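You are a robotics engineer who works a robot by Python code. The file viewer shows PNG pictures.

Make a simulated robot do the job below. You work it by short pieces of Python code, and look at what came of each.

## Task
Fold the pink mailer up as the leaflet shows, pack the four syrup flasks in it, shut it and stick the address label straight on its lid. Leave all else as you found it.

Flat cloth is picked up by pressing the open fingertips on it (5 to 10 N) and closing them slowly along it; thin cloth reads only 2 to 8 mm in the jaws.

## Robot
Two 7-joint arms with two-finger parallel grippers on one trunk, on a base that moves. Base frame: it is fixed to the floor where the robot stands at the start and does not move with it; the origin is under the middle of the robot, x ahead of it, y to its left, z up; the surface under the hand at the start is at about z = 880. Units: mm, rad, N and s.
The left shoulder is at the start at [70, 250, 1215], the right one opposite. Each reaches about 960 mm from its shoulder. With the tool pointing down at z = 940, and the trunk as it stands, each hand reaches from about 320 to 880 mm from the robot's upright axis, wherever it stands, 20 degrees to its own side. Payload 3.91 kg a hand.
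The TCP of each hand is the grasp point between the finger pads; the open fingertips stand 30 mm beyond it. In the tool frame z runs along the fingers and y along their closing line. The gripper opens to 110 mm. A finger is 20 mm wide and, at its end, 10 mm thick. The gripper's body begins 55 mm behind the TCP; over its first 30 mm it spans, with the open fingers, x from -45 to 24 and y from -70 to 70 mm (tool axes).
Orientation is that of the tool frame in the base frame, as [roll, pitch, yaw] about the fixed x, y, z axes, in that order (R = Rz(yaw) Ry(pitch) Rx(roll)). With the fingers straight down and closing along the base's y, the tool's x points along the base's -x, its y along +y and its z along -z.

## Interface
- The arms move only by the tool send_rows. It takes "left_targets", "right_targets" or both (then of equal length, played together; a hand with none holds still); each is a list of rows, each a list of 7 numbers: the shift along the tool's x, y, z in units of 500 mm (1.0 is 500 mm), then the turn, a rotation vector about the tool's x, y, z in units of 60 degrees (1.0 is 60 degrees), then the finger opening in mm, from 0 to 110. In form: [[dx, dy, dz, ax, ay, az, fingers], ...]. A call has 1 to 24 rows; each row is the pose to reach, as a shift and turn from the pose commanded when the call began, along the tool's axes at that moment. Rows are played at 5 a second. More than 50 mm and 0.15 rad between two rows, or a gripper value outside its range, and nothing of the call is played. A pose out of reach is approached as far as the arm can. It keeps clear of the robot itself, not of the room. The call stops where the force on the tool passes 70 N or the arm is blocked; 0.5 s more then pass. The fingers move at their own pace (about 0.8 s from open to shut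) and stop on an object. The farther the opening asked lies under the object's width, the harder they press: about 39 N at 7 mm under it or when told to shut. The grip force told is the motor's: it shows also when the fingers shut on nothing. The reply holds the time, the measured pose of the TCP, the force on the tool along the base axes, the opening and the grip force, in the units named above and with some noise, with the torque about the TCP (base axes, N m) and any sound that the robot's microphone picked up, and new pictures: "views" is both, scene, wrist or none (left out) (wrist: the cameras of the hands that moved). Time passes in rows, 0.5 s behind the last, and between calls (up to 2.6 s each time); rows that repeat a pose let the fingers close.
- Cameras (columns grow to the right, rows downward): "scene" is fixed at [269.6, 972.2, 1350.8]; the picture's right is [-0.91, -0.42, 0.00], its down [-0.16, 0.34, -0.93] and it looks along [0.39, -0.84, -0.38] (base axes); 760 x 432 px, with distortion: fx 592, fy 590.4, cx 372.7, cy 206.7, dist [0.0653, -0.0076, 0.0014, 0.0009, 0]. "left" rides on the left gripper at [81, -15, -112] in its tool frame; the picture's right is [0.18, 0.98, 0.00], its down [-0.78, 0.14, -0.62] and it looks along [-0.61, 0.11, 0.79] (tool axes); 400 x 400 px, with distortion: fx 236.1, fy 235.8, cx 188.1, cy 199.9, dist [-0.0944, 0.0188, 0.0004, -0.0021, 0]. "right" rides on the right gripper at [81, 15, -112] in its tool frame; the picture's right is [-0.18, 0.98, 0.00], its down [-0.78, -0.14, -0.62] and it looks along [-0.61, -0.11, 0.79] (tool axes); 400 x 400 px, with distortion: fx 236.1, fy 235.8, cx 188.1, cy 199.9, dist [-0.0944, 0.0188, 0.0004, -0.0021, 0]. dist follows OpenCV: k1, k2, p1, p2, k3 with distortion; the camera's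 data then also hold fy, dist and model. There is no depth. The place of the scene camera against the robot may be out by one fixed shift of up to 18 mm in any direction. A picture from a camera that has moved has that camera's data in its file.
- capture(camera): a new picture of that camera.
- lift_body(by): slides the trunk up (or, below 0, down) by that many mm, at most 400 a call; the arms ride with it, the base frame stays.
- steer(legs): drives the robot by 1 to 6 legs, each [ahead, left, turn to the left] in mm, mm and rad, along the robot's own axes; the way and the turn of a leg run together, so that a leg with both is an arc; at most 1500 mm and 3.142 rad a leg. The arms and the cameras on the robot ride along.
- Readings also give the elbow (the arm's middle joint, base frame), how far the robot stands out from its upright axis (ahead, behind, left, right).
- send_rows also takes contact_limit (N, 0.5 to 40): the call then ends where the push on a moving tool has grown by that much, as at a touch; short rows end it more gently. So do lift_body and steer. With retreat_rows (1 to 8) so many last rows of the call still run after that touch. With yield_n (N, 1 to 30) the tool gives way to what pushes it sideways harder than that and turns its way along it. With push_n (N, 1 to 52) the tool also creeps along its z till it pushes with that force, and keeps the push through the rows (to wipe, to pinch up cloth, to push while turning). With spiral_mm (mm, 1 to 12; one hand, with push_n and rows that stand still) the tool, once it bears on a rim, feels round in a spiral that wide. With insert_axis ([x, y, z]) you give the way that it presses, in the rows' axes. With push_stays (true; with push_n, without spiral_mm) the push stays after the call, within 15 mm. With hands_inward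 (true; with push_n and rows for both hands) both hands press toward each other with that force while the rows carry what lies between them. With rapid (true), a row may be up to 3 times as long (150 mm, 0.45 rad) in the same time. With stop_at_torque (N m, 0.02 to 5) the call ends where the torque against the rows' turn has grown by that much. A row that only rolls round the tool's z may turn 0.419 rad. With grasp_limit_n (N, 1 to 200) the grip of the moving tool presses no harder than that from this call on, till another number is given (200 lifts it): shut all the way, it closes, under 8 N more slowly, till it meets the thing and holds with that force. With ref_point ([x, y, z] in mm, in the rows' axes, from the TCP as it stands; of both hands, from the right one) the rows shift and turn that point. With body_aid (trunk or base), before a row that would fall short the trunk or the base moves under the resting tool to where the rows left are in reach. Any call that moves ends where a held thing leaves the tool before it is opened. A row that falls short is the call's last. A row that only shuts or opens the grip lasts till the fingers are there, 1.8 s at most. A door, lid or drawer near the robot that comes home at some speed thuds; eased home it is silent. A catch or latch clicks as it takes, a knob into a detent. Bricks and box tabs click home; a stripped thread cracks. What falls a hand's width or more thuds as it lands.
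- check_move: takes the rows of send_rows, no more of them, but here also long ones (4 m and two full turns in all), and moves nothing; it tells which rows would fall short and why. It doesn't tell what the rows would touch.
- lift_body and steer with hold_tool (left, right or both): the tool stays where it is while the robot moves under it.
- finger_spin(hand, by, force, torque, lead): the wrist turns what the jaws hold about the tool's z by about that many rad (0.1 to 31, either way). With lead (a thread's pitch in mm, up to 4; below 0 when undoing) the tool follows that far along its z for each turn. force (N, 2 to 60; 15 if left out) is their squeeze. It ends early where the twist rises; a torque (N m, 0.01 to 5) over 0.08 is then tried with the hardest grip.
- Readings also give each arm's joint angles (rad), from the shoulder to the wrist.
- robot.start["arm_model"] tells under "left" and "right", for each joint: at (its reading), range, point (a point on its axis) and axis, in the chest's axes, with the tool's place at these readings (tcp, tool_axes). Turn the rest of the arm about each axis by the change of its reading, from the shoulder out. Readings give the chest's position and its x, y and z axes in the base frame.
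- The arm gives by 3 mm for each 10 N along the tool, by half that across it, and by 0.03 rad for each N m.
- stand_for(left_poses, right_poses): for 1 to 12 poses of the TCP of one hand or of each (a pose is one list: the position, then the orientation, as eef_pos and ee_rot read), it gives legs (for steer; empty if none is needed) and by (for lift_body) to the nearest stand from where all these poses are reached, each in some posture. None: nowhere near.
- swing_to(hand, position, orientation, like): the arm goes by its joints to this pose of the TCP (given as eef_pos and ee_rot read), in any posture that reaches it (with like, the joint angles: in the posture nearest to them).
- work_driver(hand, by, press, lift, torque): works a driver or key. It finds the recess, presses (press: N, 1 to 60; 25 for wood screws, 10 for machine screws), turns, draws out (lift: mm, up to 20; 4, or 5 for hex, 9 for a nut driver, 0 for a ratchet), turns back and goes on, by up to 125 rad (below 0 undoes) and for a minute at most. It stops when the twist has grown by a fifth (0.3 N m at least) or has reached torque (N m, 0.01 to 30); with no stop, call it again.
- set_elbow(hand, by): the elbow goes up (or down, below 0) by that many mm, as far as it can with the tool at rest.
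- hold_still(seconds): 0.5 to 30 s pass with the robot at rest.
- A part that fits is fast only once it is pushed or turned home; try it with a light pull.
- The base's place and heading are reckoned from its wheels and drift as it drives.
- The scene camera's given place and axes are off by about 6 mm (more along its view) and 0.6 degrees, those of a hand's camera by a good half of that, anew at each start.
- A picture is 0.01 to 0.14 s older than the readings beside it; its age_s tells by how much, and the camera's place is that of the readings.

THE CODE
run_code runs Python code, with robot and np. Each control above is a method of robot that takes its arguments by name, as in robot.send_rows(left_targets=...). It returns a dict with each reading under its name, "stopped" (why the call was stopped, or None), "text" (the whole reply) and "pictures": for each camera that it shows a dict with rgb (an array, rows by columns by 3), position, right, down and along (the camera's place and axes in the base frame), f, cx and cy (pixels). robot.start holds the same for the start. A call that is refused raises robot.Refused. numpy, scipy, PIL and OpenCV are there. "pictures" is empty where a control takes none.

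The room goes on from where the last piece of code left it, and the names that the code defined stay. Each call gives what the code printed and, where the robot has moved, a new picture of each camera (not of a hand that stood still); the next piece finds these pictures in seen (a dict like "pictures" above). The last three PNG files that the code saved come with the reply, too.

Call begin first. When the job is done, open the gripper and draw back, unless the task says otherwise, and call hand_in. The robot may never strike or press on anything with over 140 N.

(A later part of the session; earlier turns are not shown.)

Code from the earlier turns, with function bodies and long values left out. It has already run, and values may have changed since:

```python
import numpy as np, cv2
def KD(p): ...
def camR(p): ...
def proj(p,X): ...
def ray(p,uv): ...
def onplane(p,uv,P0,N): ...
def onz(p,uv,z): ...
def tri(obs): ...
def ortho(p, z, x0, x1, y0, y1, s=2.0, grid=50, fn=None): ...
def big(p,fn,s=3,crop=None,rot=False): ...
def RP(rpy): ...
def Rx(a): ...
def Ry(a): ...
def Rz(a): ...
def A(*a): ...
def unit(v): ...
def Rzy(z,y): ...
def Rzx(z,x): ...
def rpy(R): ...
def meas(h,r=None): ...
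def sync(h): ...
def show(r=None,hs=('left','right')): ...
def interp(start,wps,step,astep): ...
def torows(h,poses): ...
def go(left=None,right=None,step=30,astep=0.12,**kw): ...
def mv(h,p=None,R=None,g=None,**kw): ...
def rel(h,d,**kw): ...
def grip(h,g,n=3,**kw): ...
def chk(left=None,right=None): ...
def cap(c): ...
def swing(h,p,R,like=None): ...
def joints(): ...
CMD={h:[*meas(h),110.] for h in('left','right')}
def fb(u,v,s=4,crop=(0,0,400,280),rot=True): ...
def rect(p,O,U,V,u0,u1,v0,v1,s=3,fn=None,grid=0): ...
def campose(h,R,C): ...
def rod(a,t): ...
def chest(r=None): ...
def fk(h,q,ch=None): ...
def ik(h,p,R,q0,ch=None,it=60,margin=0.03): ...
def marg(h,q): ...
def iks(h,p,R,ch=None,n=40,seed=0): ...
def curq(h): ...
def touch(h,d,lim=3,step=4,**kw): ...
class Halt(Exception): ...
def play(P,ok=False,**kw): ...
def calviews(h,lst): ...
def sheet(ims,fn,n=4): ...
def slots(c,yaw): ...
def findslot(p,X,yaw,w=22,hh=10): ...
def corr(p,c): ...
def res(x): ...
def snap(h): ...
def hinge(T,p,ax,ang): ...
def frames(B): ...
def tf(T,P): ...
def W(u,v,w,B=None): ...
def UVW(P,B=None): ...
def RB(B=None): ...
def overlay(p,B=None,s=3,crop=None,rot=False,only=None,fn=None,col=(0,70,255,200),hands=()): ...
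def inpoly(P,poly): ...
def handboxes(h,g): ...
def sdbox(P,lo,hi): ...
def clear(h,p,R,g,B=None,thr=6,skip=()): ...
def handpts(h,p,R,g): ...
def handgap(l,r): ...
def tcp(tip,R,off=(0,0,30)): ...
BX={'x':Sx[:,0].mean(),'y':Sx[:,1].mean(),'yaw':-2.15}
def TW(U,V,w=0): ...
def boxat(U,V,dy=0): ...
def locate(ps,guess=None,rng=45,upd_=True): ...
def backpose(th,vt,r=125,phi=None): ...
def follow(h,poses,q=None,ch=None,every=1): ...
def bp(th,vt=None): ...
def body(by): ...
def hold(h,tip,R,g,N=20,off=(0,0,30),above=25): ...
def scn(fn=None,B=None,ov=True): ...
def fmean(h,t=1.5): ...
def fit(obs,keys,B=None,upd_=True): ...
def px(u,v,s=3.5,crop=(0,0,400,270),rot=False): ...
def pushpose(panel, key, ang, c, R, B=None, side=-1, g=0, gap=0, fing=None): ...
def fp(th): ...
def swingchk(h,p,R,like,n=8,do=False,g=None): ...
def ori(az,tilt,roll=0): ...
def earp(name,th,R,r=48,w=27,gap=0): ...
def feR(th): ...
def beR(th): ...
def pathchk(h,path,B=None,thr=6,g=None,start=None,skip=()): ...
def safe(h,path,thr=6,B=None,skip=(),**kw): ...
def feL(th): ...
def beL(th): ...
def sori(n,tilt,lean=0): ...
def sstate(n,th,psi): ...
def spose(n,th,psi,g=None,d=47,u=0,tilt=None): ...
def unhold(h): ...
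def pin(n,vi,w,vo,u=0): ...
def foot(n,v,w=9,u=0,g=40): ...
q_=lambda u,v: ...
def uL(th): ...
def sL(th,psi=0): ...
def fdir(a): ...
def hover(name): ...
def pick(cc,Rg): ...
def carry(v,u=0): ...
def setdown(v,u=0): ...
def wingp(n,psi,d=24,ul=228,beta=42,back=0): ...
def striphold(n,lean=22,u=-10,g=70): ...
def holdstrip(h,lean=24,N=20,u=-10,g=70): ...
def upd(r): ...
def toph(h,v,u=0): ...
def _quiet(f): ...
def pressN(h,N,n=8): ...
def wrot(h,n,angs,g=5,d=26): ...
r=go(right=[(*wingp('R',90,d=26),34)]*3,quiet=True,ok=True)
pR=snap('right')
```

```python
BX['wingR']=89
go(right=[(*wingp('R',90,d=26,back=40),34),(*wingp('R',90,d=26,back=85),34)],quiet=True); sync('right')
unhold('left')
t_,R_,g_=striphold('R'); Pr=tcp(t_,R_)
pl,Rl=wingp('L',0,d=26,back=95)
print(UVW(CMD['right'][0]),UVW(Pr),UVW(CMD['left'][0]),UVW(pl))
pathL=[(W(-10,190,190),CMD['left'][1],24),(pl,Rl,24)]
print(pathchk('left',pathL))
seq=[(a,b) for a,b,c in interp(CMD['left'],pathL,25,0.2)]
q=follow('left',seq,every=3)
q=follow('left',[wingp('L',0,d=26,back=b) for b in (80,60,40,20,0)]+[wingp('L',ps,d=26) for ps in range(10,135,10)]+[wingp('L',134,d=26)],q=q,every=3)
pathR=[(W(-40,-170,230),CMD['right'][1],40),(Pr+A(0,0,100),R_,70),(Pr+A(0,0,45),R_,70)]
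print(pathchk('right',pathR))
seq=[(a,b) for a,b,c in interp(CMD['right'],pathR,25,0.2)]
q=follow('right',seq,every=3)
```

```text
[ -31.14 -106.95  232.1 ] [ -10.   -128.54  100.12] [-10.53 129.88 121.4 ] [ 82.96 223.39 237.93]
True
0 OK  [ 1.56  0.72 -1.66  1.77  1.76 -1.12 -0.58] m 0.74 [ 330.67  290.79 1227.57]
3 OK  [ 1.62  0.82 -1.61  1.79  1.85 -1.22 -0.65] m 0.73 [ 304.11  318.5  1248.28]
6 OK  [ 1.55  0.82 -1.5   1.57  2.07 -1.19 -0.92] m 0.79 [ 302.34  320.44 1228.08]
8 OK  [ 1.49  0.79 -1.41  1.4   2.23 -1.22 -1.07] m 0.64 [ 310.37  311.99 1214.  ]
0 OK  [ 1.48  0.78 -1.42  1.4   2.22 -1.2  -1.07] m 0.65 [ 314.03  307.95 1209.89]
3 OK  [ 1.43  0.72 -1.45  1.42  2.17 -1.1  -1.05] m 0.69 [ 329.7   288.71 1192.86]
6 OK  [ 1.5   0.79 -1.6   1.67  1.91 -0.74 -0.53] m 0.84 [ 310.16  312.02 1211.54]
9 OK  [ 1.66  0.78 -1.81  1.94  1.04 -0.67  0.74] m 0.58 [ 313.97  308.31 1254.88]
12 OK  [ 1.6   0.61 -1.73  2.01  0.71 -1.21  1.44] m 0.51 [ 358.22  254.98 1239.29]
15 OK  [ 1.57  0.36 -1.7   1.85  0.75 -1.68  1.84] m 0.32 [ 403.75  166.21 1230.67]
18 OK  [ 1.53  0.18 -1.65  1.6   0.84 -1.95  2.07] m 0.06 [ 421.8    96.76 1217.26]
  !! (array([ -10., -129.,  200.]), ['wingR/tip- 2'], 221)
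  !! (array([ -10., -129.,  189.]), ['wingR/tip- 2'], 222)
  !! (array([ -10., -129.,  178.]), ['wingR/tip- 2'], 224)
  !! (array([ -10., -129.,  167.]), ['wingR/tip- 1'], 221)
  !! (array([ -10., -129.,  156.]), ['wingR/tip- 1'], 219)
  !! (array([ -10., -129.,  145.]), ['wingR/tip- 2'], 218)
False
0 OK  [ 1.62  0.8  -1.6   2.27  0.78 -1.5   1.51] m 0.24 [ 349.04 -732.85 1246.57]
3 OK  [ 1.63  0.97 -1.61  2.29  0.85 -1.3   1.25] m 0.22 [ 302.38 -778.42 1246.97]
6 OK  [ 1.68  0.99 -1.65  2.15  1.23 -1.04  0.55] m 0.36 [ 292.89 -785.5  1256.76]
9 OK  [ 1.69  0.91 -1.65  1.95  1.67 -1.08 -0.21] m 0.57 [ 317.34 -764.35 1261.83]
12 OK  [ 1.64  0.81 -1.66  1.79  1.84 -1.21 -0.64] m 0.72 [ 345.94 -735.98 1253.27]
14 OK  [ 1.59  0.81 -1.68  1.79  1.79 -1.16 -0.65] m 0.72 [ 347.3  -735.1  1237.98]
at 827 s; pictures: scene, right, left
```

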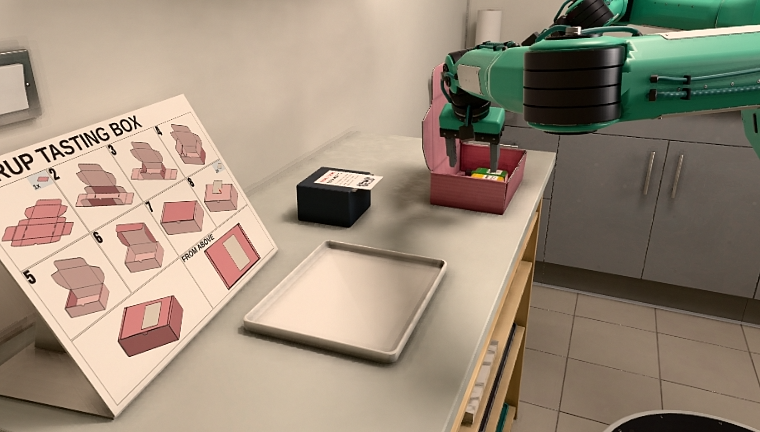

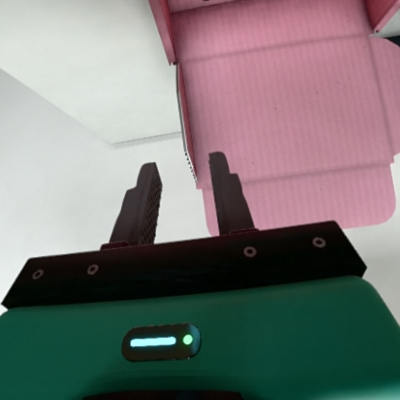

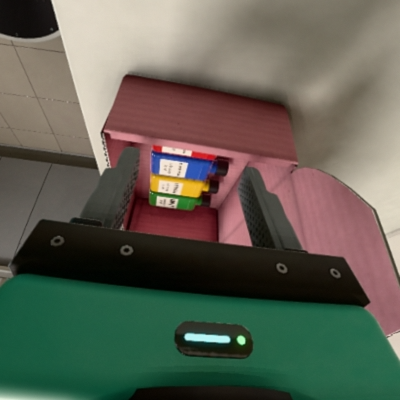

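```python
def holdstrip2(h,lean=24,N=20,u=-18,g=70,via=()):
    n='L' if h=='left' else 'R'; t_,R_,g_=striphold(n,lean,u,g); P=tcp(t_,R_); z=R_[:,2]
    safe(h,list(via)+[(P+A(0,0,10)-z*50,R_,g)]); go(**{h:[(P+A(0,0,10),R_,g)]},quiet=True); sync(h)
    go(**{h:[(P+A(0,0,8),R_,g)]},quiet=True)
    r=_quiet(lambda: go(**{h:[(P+A(0,0,-6),R_,g)]},step=2,contact_limit=3,quiet=True))
    if not r['stopped']: raise Halt('no touch')
    ax=(CMD[h][1].T@unit(RB()@A(0,-0.12 if n=='L' else 0.12,-1))).tolist()
    r=_quiet(lambda: go(**{h:[(None,None,None)]*5},push_n=N,push_stays=True,insert_axis=ax)); print('hold tip',UVW(meas(h)[0]+meas(h)[1][:,2]*30),r[h+'_ft_force'])
def unhold2(h,out=50):
    p_,R_=meas(h)
    go(**{h:[(p_+A(0,0,12),CMD[h][1],None),(p_+A(0,0,14)-R_[:,2]*out,CMD[h][1],None)]},quiet=True,ok=True); sync(h)
t_,R_,g_=striphold('R',24,-18); Pr=tcp(t_,R_)
viaR=[(W(-50,-180,230),CMD['right'][1],40),(Pr-R_[:,2]*120,R_,70)]
print(pathchk('right',viaR+[(Pr-R_[:,2]*50+A(0,0,10),R_,70),(Pr+A(0,0,10),R_,70)]))
for beta in (42,48,52):
    print(beta)
    q=follow('left',[wingp('L',0,d=26,back=b,beta=beta) for b in (80,60,40,20,0)]+[wingp('L',ps,d=26,beta=beta) for ps in range(10,135,10)]+[wingp('L',134,d=26,beta=beta)],q=A(1.49,0.79,-1.41,1.4,2.23,-1.22,-1.07),every=30)
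    for ps in (0,60,90,110,125,134):
        pp,RR=wingp('L',ps,d=26,beta=beta); print(ps,clear('left',pp,RR,5,dict(BX,wingL=ps-3),thr=8,skip=('wingL',)),handgap((pp,RR,5),(Pr,R_,70)))
```

```text
True
42
0 OK  [ 1.48  0.78 -1.42  1.4   2.22 -1.2  -1.07] m 0.65 [ 314.03  307.92 1209.62]
18 OK  [ 1.53  0.18 -1.65  1.6   0.83 -1.95  2.07] m 0.06 [ 421.77   96.8  1216.73]
0 [] (245, 'mot')
60 [] (213, 'mot')
90 [] (162, 'mot')
110 [] (126, 'mot')
125 [] (73, 'mot')
134 ['lid/tip- 5'] (42, 'mot')
48
0 OK  [ 1.54  0.75 -1.46  1.41  2.15 -1.23 -0.99] m 0.72 [ 323.52  298.86 1227.44]
18 OK  [ 1.63  0.19 -1.73  1.59  1.03 -1.82  2.11] m 0.18 [ 420.62  102.36 1255.09]
0 [] (245, 'mot')
60 [] (210, 'mot')
90 [] (164, 'mot')
110 [] (128, 'mot')
125 ['lid/tip- 7'] (77, 'mot')
134 ['lid/tip- 4', 'tuck/body 6'] (51, 'mot')
52
0 OK  [ 1.58  0.72 -1.49  1.41  2.1  -1.26 -0.95] m 0.75 [ 330.12  291.48 1239.18]
18 OK  [ 1.68  0.2  -1.77  1.58  1.14 -1.75  2.11] m 0.26 [ 418.42  105.94 1274.55]
0 [] (244, 'mot')
60 [] (208, 'mot')
90 [] (165, 'mot')
110 [] (130, 'mot')
125 ['lid/tip- 7'] (81, 'mot')
134 ['lid/tip- 4', 'tuck/body 2'] (59, 'mot')
at 827 s; pictures: none, as the robot has not moved
```

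```python
wl=lambda ps,back=0: wingp('L',ps,d=26,beta=46,back=back)
safe('left',[(W(-10,190,190),CMD['left'][1],24),(*wl(0,95),24)])
go(left=[(*wl(0,68),24)],quiet=True); sync('left'); go(left=[(*wl(0,64),24)],quiet=True)
holdstrip2('right',via=viaR)
pL=snap('left'); overlay(pL,BX,fn='/tmp/a.png',crop=(0,0,400,270),s=3.5,rot=True)
```

```text
hold tip [ -17.73 -114.81   69.48] [-2.6, -1.8, 20.9]
at 841 s; pictures: scene, right, left, a.png
```

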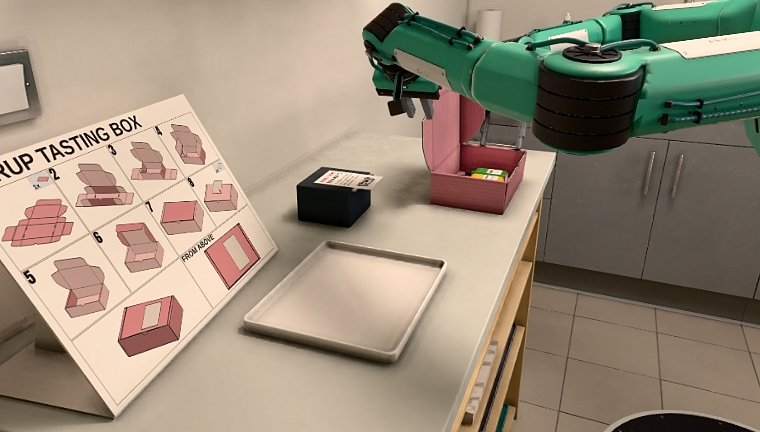

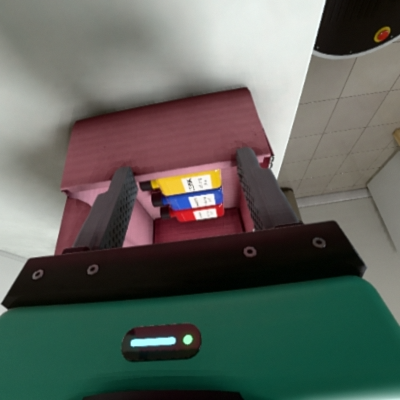

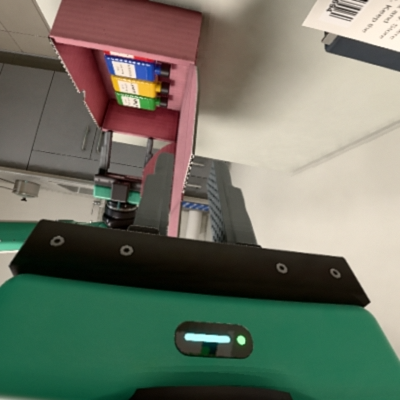

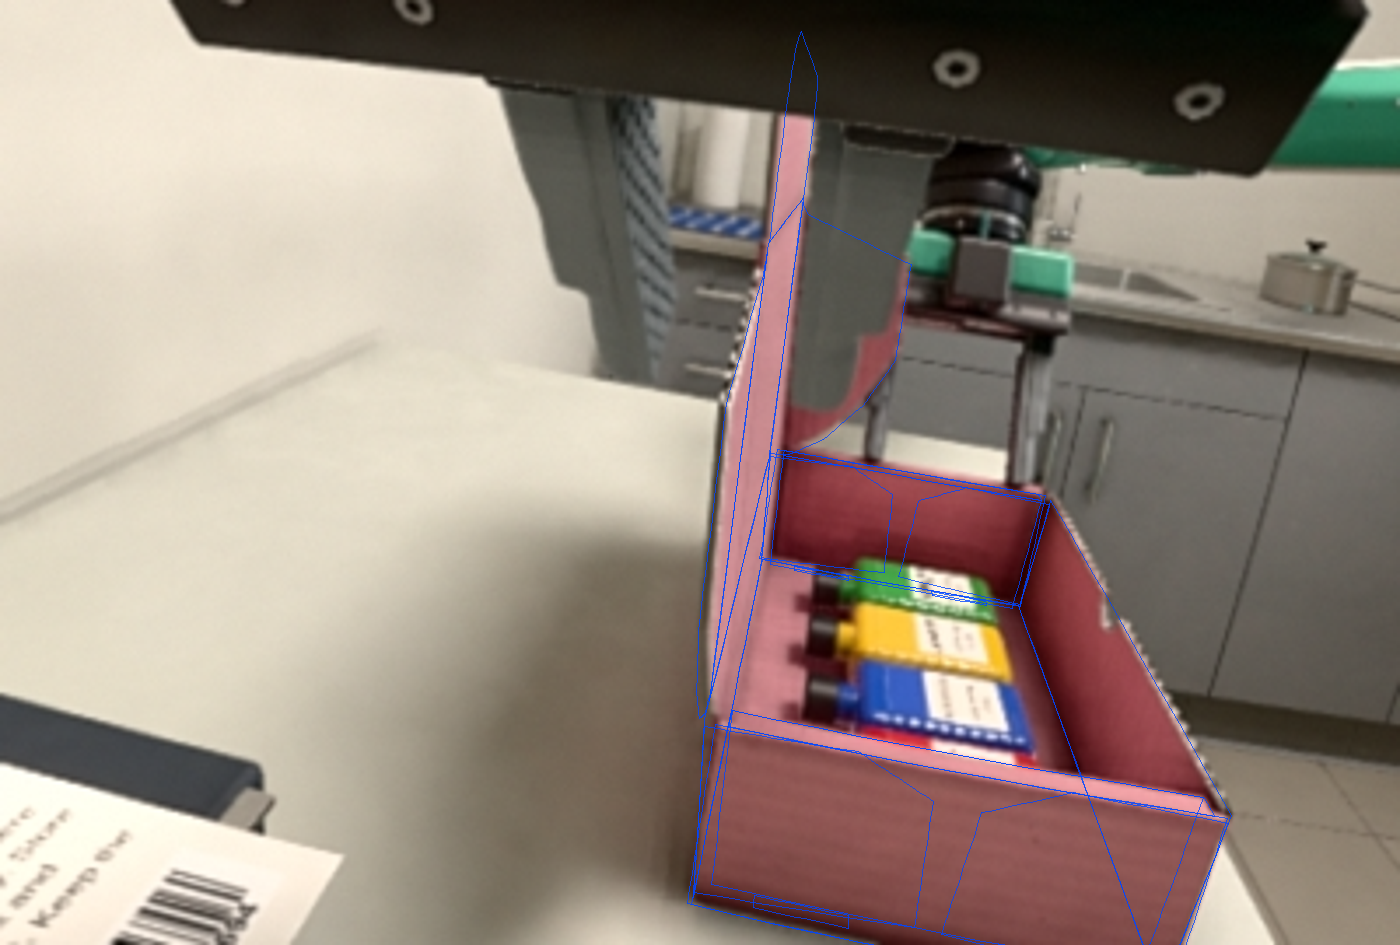

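```python
r=go(left=[(*wl(0,30),24),(*wl(0,0),24)],step=15,quiet=True,ok=True); print(r['stopped'],r['left_ft_force'])
sync('left'); r=go(left=[(*wl(0),24)],quiet=True,ok=True)
print(UVW(meas('left')[0]),UVW(wl(0)[0]))
r=go(left=[(None,None,5)]*2,quiet=True,ok=True); print(r['left_ft_force'],r['left_grip_width'])
def wrotL(angs,g=5):
    h='left'; r=go(left=[(*wl(a),g) for a in angs],quiet=True,ok=True)
    print(angs[-1],r['stopped'],'F',r[h+'_ft_force'],'M',r[h+'_moment'],'g',r[h+'_grip_width'],'err',UVW(meas(h)[0])-UVW(wl(angs[-1])[0])); return r
wrotL(list(range(5,36,5))); wrotL(list(range(40,71,5)))
pL=snap('left'); overlay(pL,dict(BX,wingL=67),fn='/tmp/a.png',crop=(0,0,400,270),s=3.5,rot=True)
```

```text
None [0.4, 0.1, -0.2]
[ 81.48 149.15 176.2 ] [ 81.73 151.34 175.88]
[-0.1, -0.9, 1.2] 5.9
35 None F [-0.3, -0.2, 0.3] M [-0.02, 0.03, -0.07] g 5.4 err [-1.28 -1.87 -0.92]
70 None F [0.3, 0.2, -0.8] M [-0.03, -0.02, -0.02] g 5.2 err [-0.37 -0.68  0.74]
at 849 s; pictures: scene, left, a.png
```

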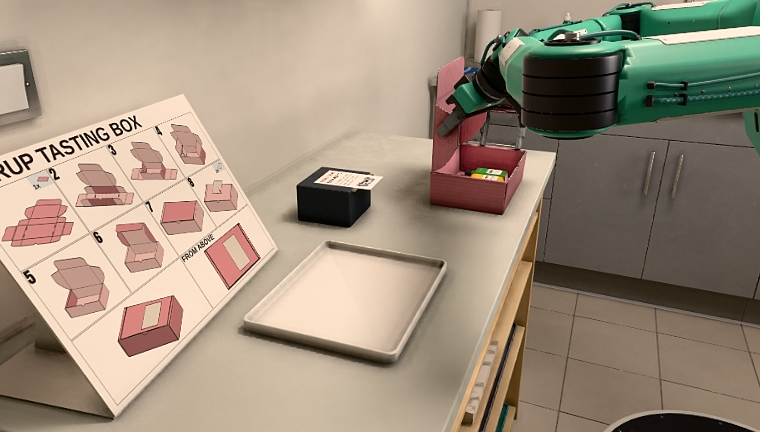

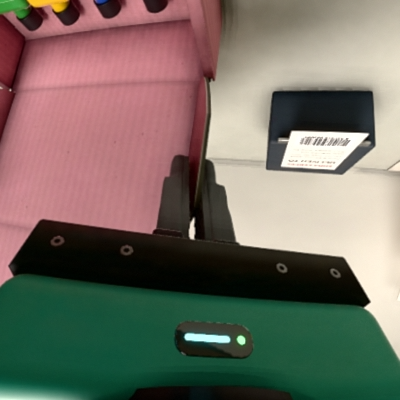

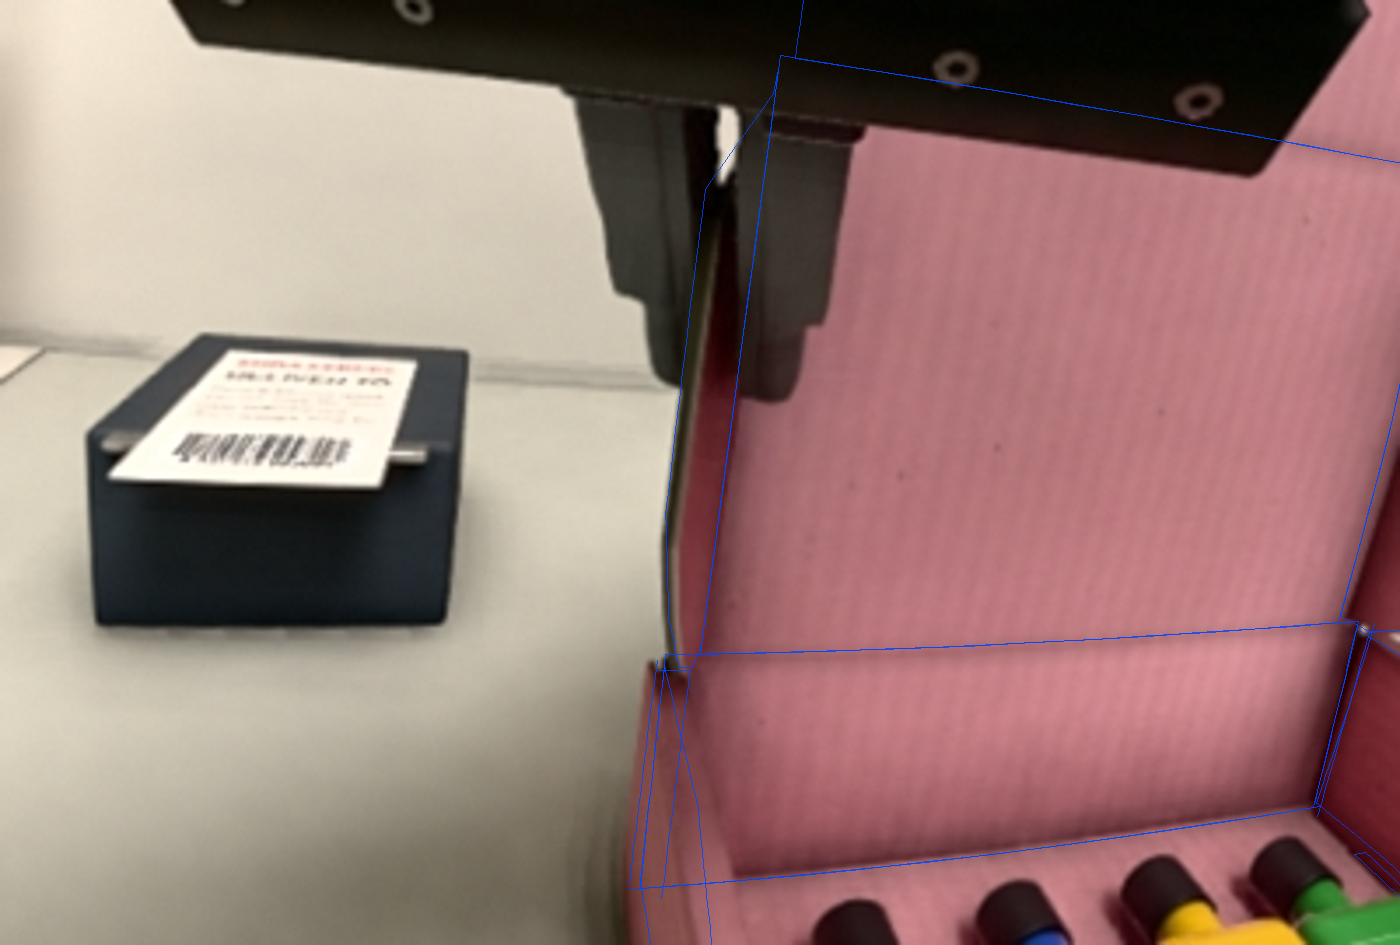

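```python
LAB=[pL]
wrotL(list(range(75,106,5))); wrotL(list(range(110,131,5))+[132])
wrotL(list(range(125,94,-5)))
r=go(left=[(*wl(90),34)]*3,quiet=True,ok=True); print(r['left_ft_force'])
pL=snap('left'); LAB.append(pL); overlay(pL,dict(BX,wingL=90),fn='/tmp/b.png',crop=(0,0,400,270),s=3.5,rot=True)
```

```text
105 None F [-1.1, 3.0, 0.4] M [-0.01, -0.01, 0.02] g 5.2 err [-1.05 -1.99  0.92]
132 None F [-0.6, 1.8, 1.2] M [-0.02, 0.02, -0.04] g 5.1 err [-1.66 -2.72  0.73]
95 None F [0.4, 0.6, -0.1] M [0.03, 0.0, -0.02] g 5.3 err [-1.09 -0.18  0.59]
[-0.8, 0.4, 0.1]
at 857 s; pictures: scene, left, b.png
```

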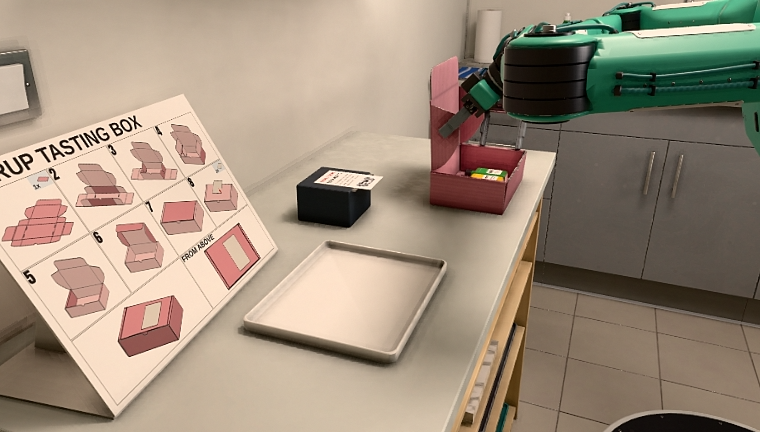

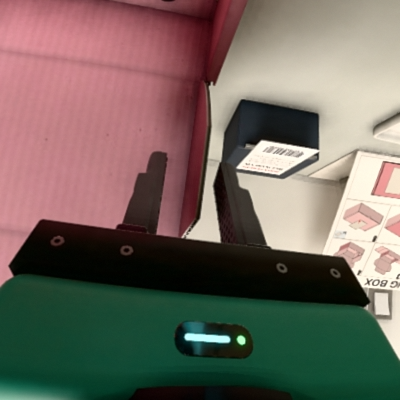

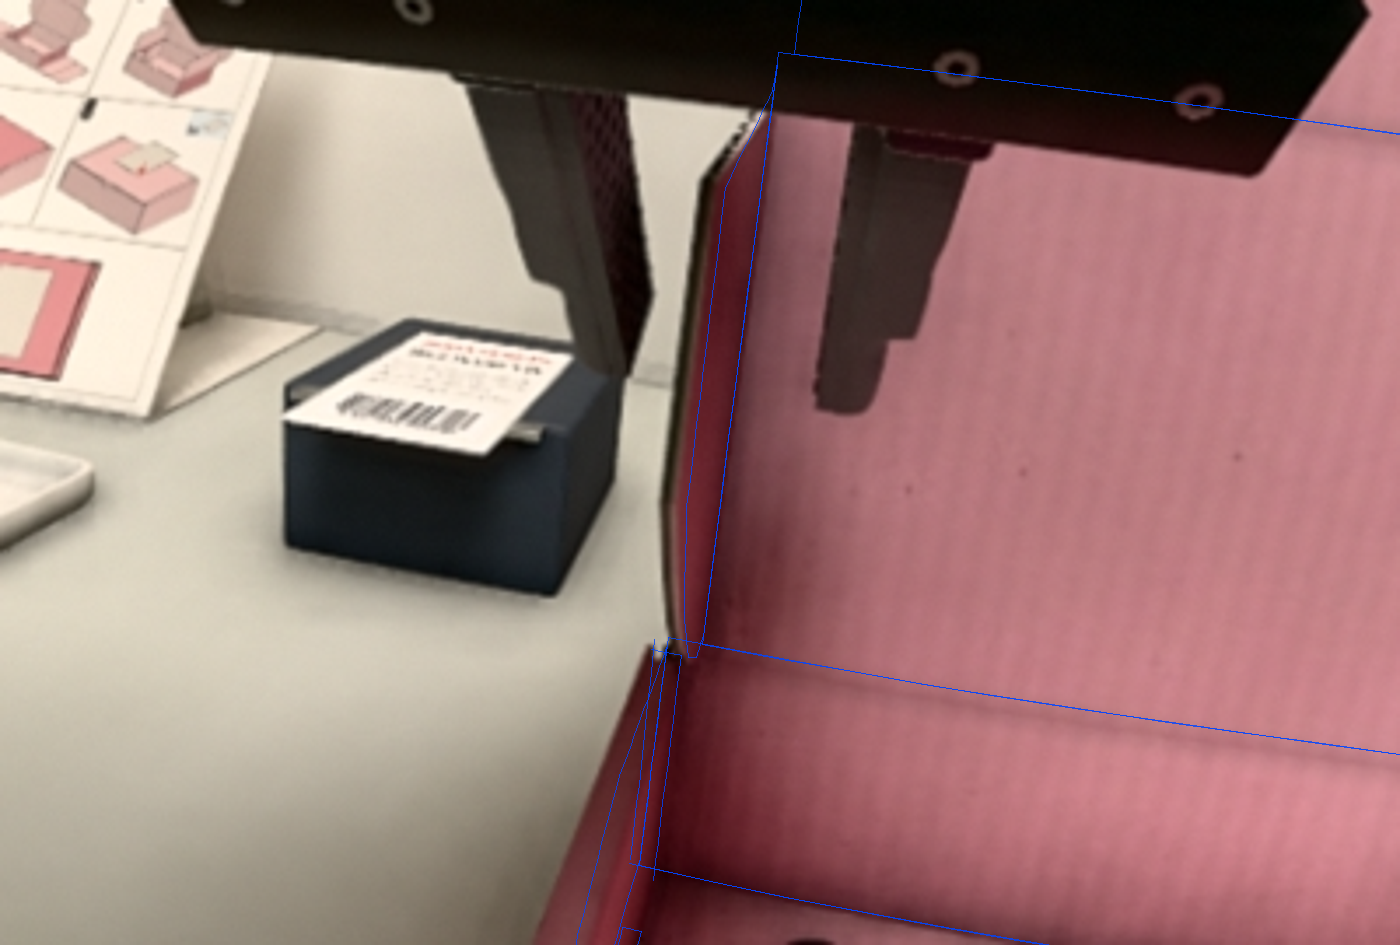

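```python
BX['wingL']=88.5
go(left=[(*wl(90,40),34),(*wl(90,85),34)],quiet=True); sync('left')
pL=snap('left'); LAB.append(pL); overlay(pL,BX,fn='/tmp/b.png',crop=(0,0,400,270),s=3.5,rot=True)
def tuckp(tau,d=24,vc=10,beta=20,back=0,B=None):
    T=frames(dict(B or BX,tuck=tau))['tuck']; b=np.radians(beta); out=T[:3,0]; side=T[:3,1]
    z=-(out*np.cos(b)+side*np.sin(b)); x=side*np.cos(b)-out*np.sin(b)
    R=Rzx(z,x); return tcp(tf(T,[(288.7+d,vc)])[0]-z*back,R),R
HR=(*meas('right'),70)
for beta in (0,20,35):
    print('beta',beta)
    q=follow('left',[(a,b) for a,b,c in interp(CMD['left'],[(*tuckp(0,back=70,beta=beta),24)],25,0.2)],every=50)
    q=follow('left',[tuckp(0,back=b,beta=beta) for b in (50,25,0)]+[tuckp(t,beta=beta) for t in range(10,111,10)],q=q,every=3)
    for t in (0,60,90,105):
        pp,RR=tuckp(t,beta=beta); print(t,clear('left',pp,RR,5,dict(BX,tuck=t),thr=12,skip=('tuck',)),handgap((pp,RR,5),HR))
```

```text
beta 0
0 OK  [ 1.63  0.55 -1.52  2.05  0.98 -1.51  1.32] m 0.46 [ 370.35  233.63 1257.2 ]
8 OK  [ 1.8   0.08 -1.48  1.01  1.73 -1.79 -0.61] m 0.22 [ 414.95   55.94 1329.33]
0 OK  [ 1.77  0.09 -1.49  1.04  1.72 -1.77 -0.6 ] m 0.24 [ 416.96   60.5  1318.92]
3 OK  [ 1.73  0.18 -1.55  1.29  1.57 -1.59 -0.46] m 0.42 [ 416.09   95.32 1300.7 ]
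6 OK  [ 1.79  0.27 -1.7   1.73  1.09 -1.4  -0.05] m 0.61 [ 404.32  134.04 1317.58]
9 OK  [ 1.76  0.24 -1.91  1.94  0.45 -1.51  0.34] m 0.49 [ 409.74  122.24 1305.57]
12 OK  [ 1.67  0.12 -2.17  1.87 -0.12 -1.79  0.58] m 0.21 [ 422.78   77.67 1266.19]
13 OK  [ 1.64  0.07 -2.26  1.79 -0.27 -1.89  0.63] m 0.12 [ 425.43   59.47 1250.3 ]
0 [] (148, 'mot')
60 [] (107, 'mot')
90 [] (82, 'mot')
105 [] (75, 'mot')
beta 20
0 OK  [ 1.61  0.57 -1.51  2.08  0.95 -1.47  1.33] m 0.44 [ 365.1   242.64 1252.62]
8 OK  [ 1.71  0.3  -1.38  1.21  1.84 -1.56 -0.62] m 0.45 [ 405.44  144.53 1295.14]
0 OK  [ 1.69  0.3  -1.4   1.22  1.83 -1.53 -0.61] m 0.47 [ 407.31  142.7  1285.85]
3 OK  [ 1.65  0.34 -1.46  1.42  1.65 -1.34 -0.52] m 0.67 [ 403.69  160.12 1267.25]
6 OK  [ 1.67  0.46 -1.59  1.82  1.06 -1.09 -0.19] m 0.69 [ 385.07  204.06 1272.06]
9 OK  [ 1.55  0.49 -1.71  2.02  0.24 -1.15  0.12] m 0.49 [ 382.3   212.92 1227.06]
12 OK  [ 1.37  0.46 -1.84  1.96 -0.55 -1.26  0.27] m 0.55 [ 378.98  203.04 1159.1 ]
13 OK  [ 1.33  0.44 -1.88  1.88 -0.79 -1.3   0.32] m 0.63 [ 378.25  195.53 1141.35]
0 [] (150, 'mot')
60 [] (133, 'mot')
90 [] (113, 'mot')
105 [] (108, 'mot')
beta 35
0 OK  [ 1.6   0.59 -1.51  2.09  0.92 -1.43  1.32] m 0.43 [ 360.29  250.33 1249.27]
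7 OK  [ 1.62  0.45 -1.34  1.32  1.95 -1.37 -0.68] m 0.64 [ 388.55  198.69 1261.08]
0 OK  [ 1.6   0.43 -1.35  1.32  1.94 -1.34 -0.68] m 0.67 [ 391.51  193.16 1253.58]
3 OK  [ 1.56  0.45 -1.4   1.47  1.76 -1.14 -0.63] m 0.85 [ 389.36  198.76 1237.4 ]
6 OK  [ 1.57  0.57 -1.52  1.83  1.15 -0.83 -0.38] m 0.68 [ 365.65  242.38 1236.1 ]
9 OK  [ 1.36  0.61 -1.51  2.01  0.26 -0.79 -0.11] m 0.50 [ 348.85  256.68 1166.77]
12 OK  [ 1.02  0.59 -1.4   1.95 -0.63 -0.7   0.01] m 0.56 [ 312.44  248.28 1060.99]
13 OK  [ 0.91  0.57 -1.33  1.88 -0.97 -0.63  0.13] m 0.63 [ 296.28  238.73 1027.01]
0 [] (152, 'mot')
60 [] (133, 'mot')
90 [] (129, 'mot')
105 [] (129, 'mot')
at 859 s; pictures: scene, left, b.png
```

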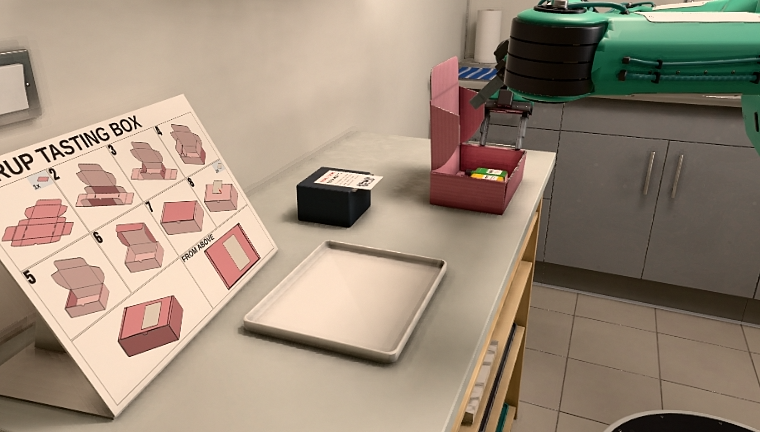

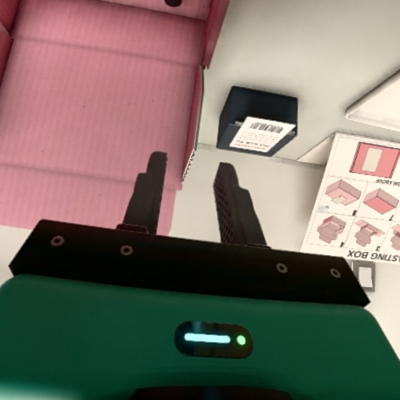

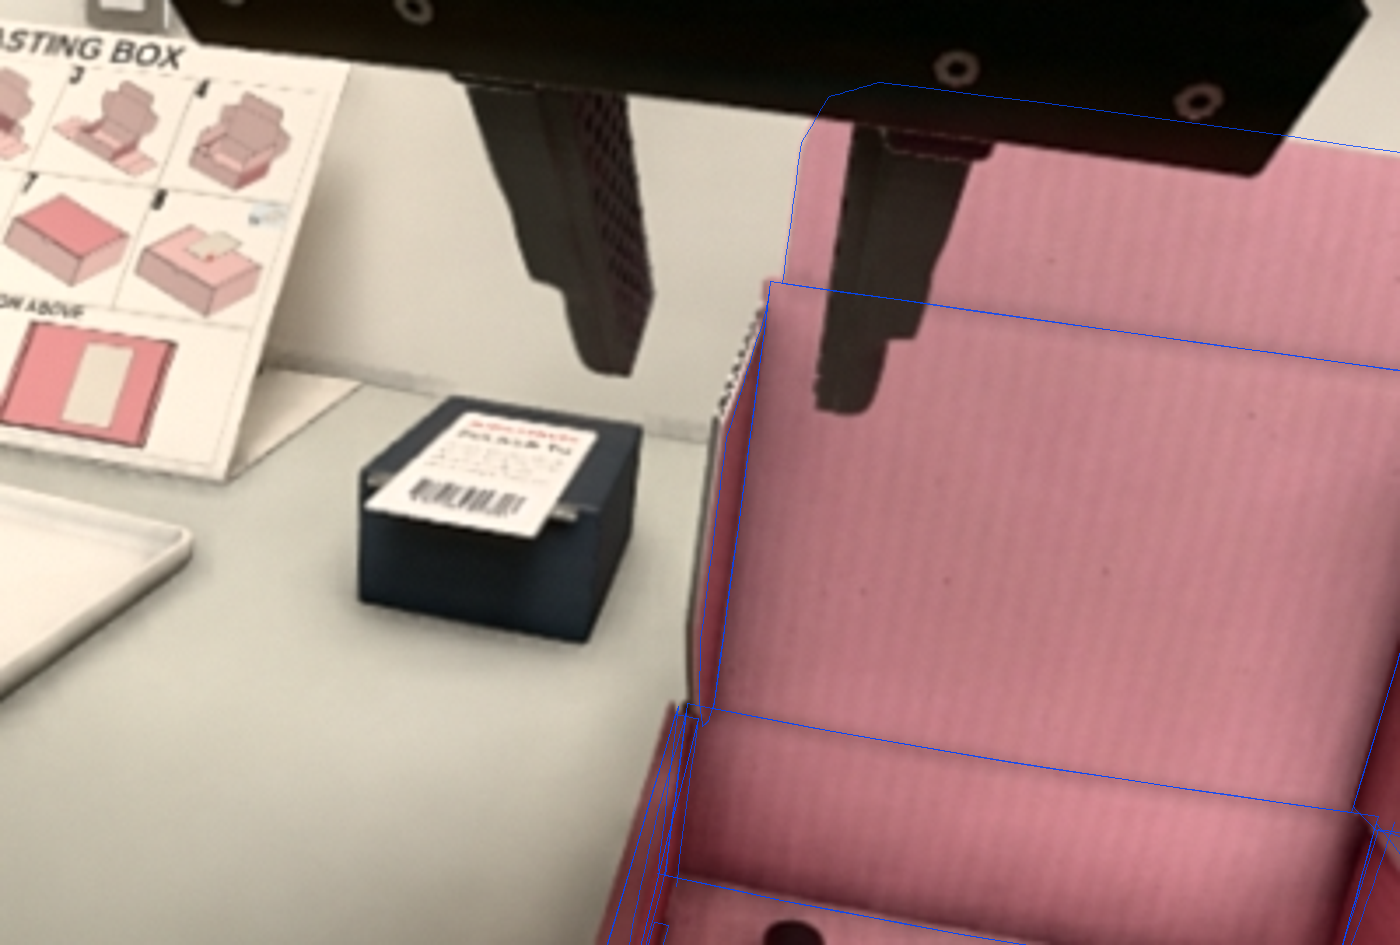

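```python
tk=lambda tau,vc=45,back=0: tuckp(tau,d=24,vc=vc,beta=30,back=back)
pa=[(W(-30,190,260),CMD['left'][1],24),(*tk(0,150),24)]
print(pathchk('left',pa+[(*tk(0,45),24)]))
q=follow('left',[(a,b) for a,b,c in interp(CMD['left'],pa+[(*tk(0,45),24)],25,0.2)],every=4)
print('wrist',fk('left',q)[2][5])
q=follow('left',[tk(t) for t in range(10,106,5)],q=q,every=4)
for t in (0,60,90,105):
    pp,RR=tk(t); print(t,clear('left',pp,RR,5,dict(BX,tuck=t),thr=12,skip=('tuck',)),handgap((pp,RR,5),HR))
safe('left',pa)
go(left=[(*tk(0,140),24)],quiet=True)
pL=snap('left'); overlay(pL,BX,fn='/tmp/b.png',crop=(0,0,400,270),s=3.5,rot=True)
```

```text
True
0 OK  [ 1.6   0.61 -1.52  2.15  0.88 -1.58  1.52] m 0.36 [ 357.19  255.08 1246.65]
4 OK  [ 1.62  0.83 -1.49  2.17  1.   -1.37  1.18] m 0.34 [ 299.19  322.42 1251.87]
8 OK  [ 1.61  0.81 -1.46  1.81  1.6  -1.1   0.01] m 0.70 [ 304.21  317.69 1251.31]
12 OK  [ 1.59  0.58 -1.42  1.39  1.94 -1.37 -0.77] m 0.63 [ 362.47  247.08 1247.9 ]
16 OK  [ 1.61  0.43 -1.44  1.34  1.91 -1.32 -0.68] m 0.68 [ 391.98  192.17 1252.83]
wrist [ 642.71  -74.72 1309.65]
0 OK  [ 1.62  0.49 -1.46  1.49  1.77 -1.19 -0.63] m 0.82 [ 381.06  214.51 1256.02]
4 OK  [ 1.63  0.59 -1.53  1.76  1.4  -0.96 -0.47] m 0.75 [ 361.39  248.01 1257.57]
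8 OK  [ 1.57  0.65 -1.57  1.96  0.85 -0.86 -0.23] m 0.56 [ 348.72  267.27 1236.92]
12 OK  [ 1.4   0.67 -1.55  2.06  0.25 -0.87 -0.07] m 0.45 [ 338.11  274.91 1181.16]
16 OK  [ 1.18  0.67 -1.51  2.05 -0.35 -0.85  0.02] m 0.47 [ 320.1   273.14 1114.61]
19 OK  [ 1.04  0.64 -1.47  1.96 -0.82 -0.8   0.15] m 0.55 [ 303.81  265.35 1069.42]
0 [] (180, 'mot')
60 [] (164, 'mot')
90 [] (160, 'mot')
105 ['wingL/body 7'] (160, 'mot')
at 864 s; pictures: scene, left, b.png
```

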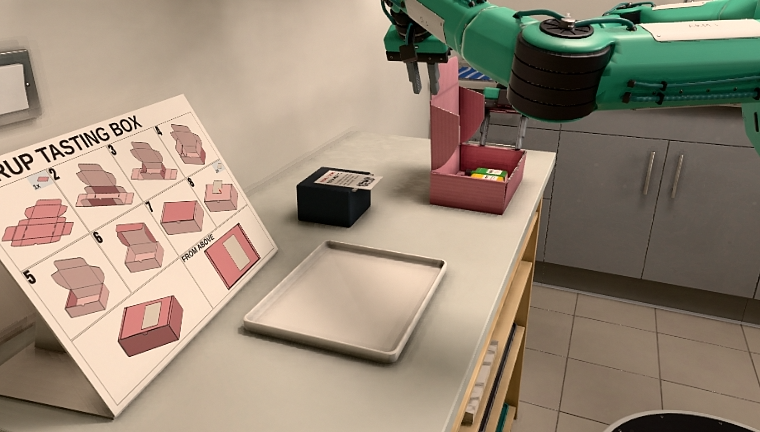

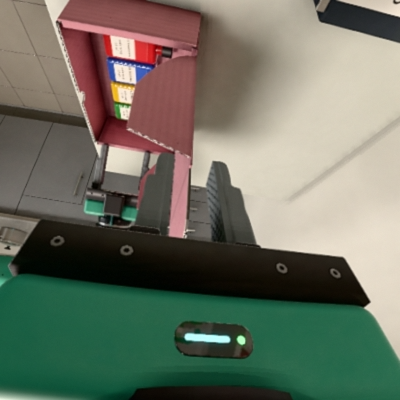

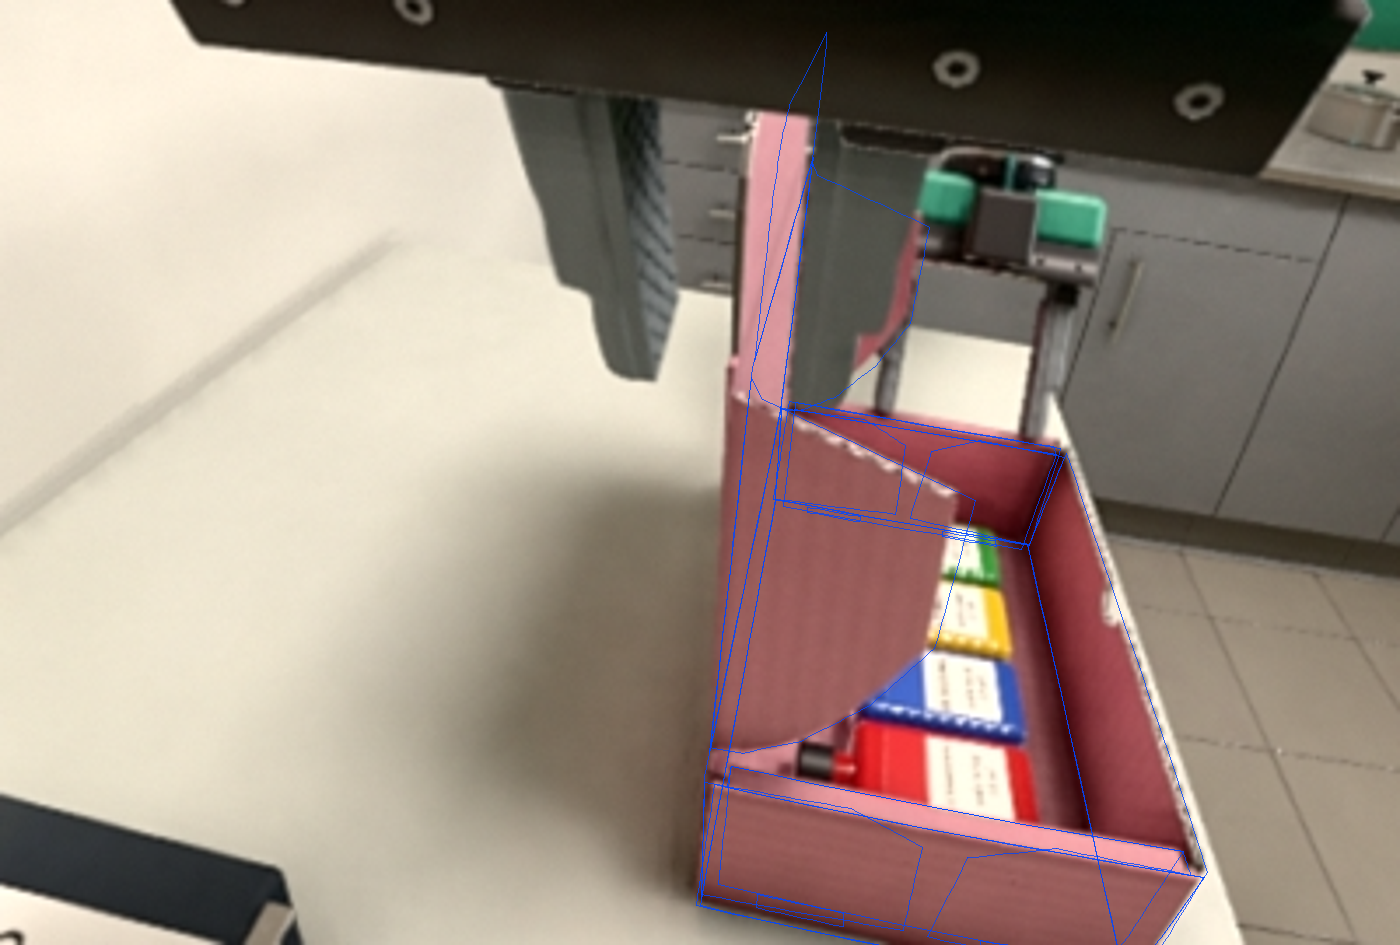

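```python
BX['lid']=1.3
tk=lambda tau,vc=35,back=0: tuckp(tau,d=24,vc=vc,beta=30,back=back)
go(left=[(*tk(0,130),24)],quiet=True); sync('left')
r=go(left=[(*tk(0,35),24)],step=18,quiet=True,ok=True); print(r['stopped'],r['left_ft_force']); sync('left')
r=go(left=[(*tk(0),24),(*tk(0),5),(*tk(0),5),(*tk(0),5)],quiet=True,ok=True); print(r['left_ft_force'],r['left_grip_width'],UVW(meas('left')[0])-UVW(tk(0)[0]))
def trot(angs,g=5):
    h='left'; r=go(left=[(*tk(a),g) for a in angs],quiet=True,ok=True)
    print(angs[-1],r['stopped'],'F',r[h+'_ft_force'],'M',r[h+'_moment'],'g',r[h+'_grip_width'],'err',UVW(meas(h)[0])-UVW(tk(angs[-1])[0])); return r
trot(list(range(5,26,5))); trot(list(range(30,51,5)))
pL=snap('left'); overlay(pL,dict(BX,tuck=46),fn='/tmp/b.png',crop=(0,0,400,270),s=3.5,rot=True)
```

```text
None [1.6, 0.1, 0.3]
[-0.4, 0.3, -0.4] 5.7 [-0.51  0.04 -0.56]
25 None F [-0.8, -3.1, 0.3] M [-0.03, 0.27, -0.09] g 6.6 err [-1.62 -0.7   1.07]
  L [ 625.6 -180.5 1141.1] err [15.69  0.46 12.07] 23.1deg F [-0.4, -2.1, 2.1] g 6.0 3.5
  STOP stopped in row 2 (left hand): the held thing left the tool; the commanded pose is now the measured one
   left joints allow a turn about the tool's z of: [2.443, -4.189] | stopped in row 2 (left hand): the held thing left the tool; the commanded pose is now the measured one
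50 stopped in row 2 (left hand): the held thing left the tool; the commanded pose is now the measured one F [-0.4, -2.1, 2.1] M [-0.06, 0.12, -0.03] g 6.0 err [15.7  -0.08 12.07]
at 872 s; pictures: scene, left, b.png
```

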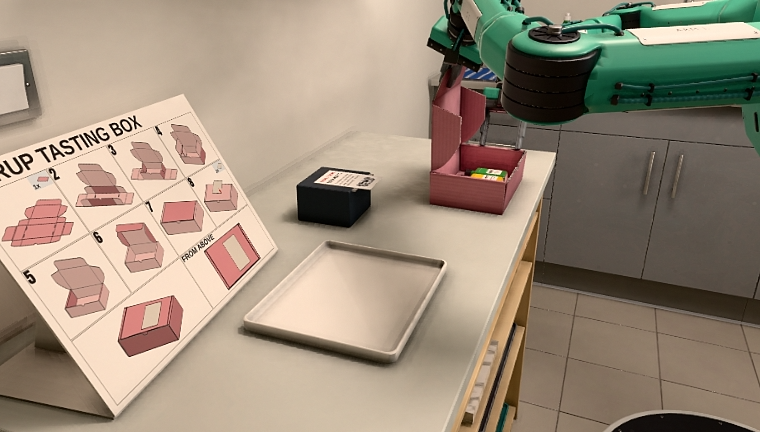

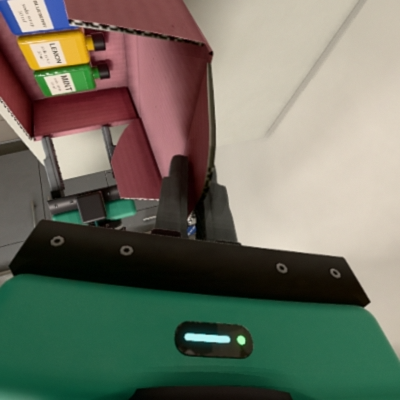

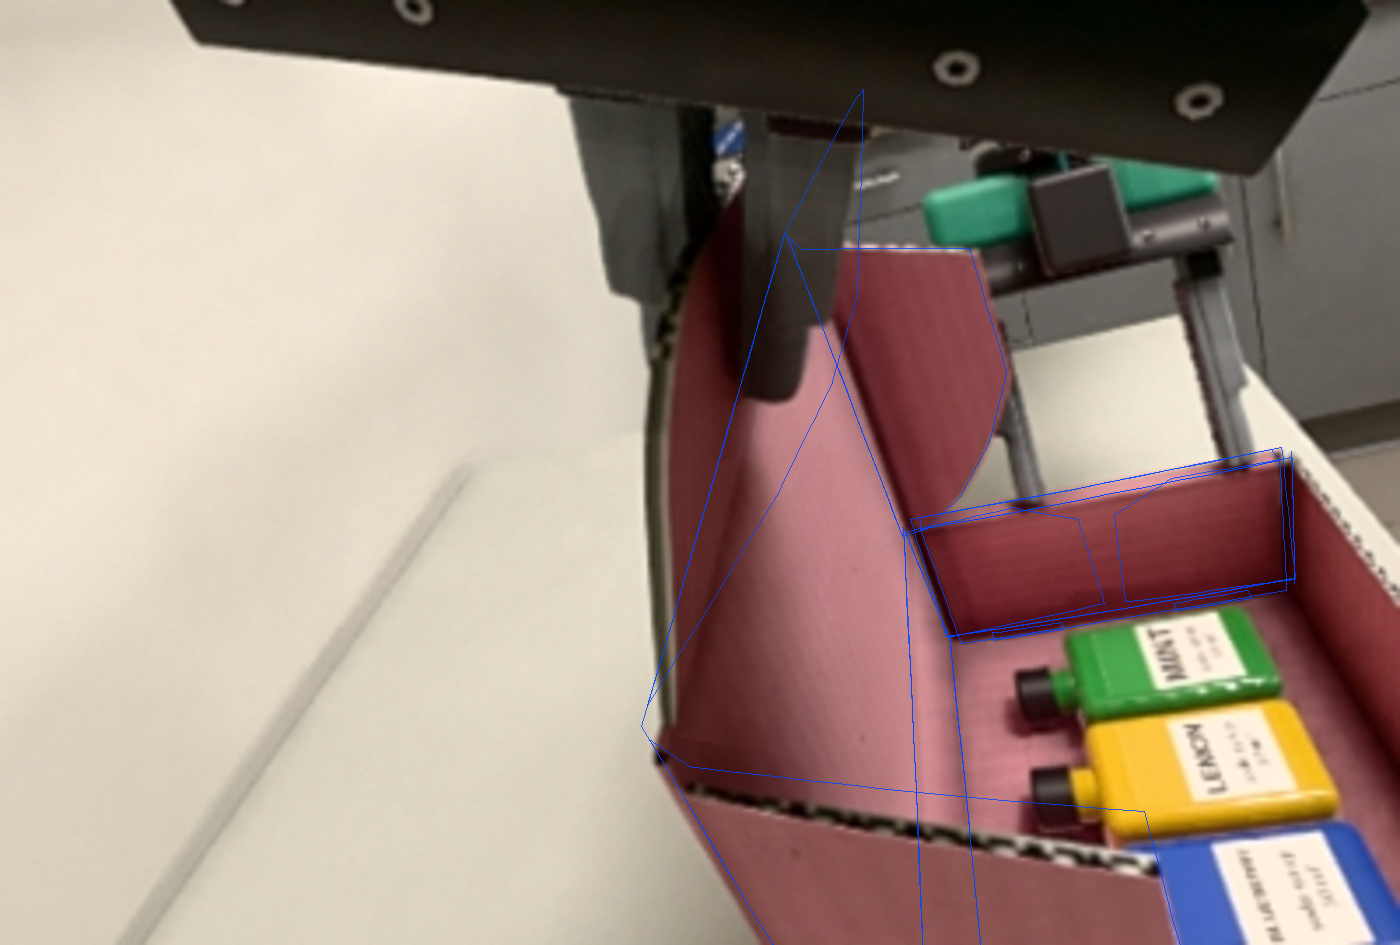

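```python
def tcur():
    R=meas('left')[1]
    return min(np.arange(0,115,1.0),key=lambda a: np.linalg.norm(tk(a)[1]-R))
def tto(target,g=5):
    for k in range(5):
        a0=tcur()
        if abs(a0-target)<1.6: break
        n=int(np.ceil(abs(target-a0)/5)); r=_quiet(lambda: go(left=[(*tk(a),g) for a in np.linspace(a0,target,n+1)[1:]],quiet=True,ok=True)); h='left'
        print(tcur(),r['stopped'],'F',r[h+'_ft_force'],'M',r[h+'_moment'],'g',r[h+'_grip_width'],'err',UVW(meas(h)[0])-UVW(tk(tcur())[0]))
        if r['stopped'] and 'held thing' not in r['stopped']: break
tto(45); tto(65)
pL=snap('left'); overlay(pL,dict(BX,tuck=60),fn='/tmp/b.png',crop=(0,0,400,270),s=3.5,rot=True)
```

```text
44.0 None F [0.9, -0.8, 0.1] M [0.0, 0.35, -0.11] g 7.3 err [-0.48 -0.45 -2.07]
47.0 stopped in row 3 (left hand): the held thing left the tool; the commanded pose is now the measured one F [-0.4, 1.0, 0.8] M [-0.01, 0.16, -0.08] g 6.8 err [-0.44  0.01 -0.7 ]
51.0 stopped in row 3 (left hand): the held thing left the tool; the commanded pose is now the measured one F [-0.9, -0.9, 1.2] M [-0.06, 0.17, -0.03] g 6.3 err [-1.9   0.74 -2.58]
57.0 stopped in row 3 (left hand): the held thing left the tool; the commanded pose is now the measured one F [-1.0, 0.3, 1.5] M [0.08, 0.13, 0.03] g 6.2 err [-0.84  0.12 -1.31]
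57.0 stopped in row 2 (left hand): the held thing left the tool; the commanded pose is now the measured one F [-0.5, -0.3, 1.2] M [0.0, 0.09, -0.05] g 6.1 err [-1.24  0.13 -3.81]
64.0 None F [-1.2, -2.6, -6.3] M [0.22, 0.47, 0.01] g 2.4 err [-0.3  -0.59 -3.25]
at 879 s; pictures: scene, left, b.png
```

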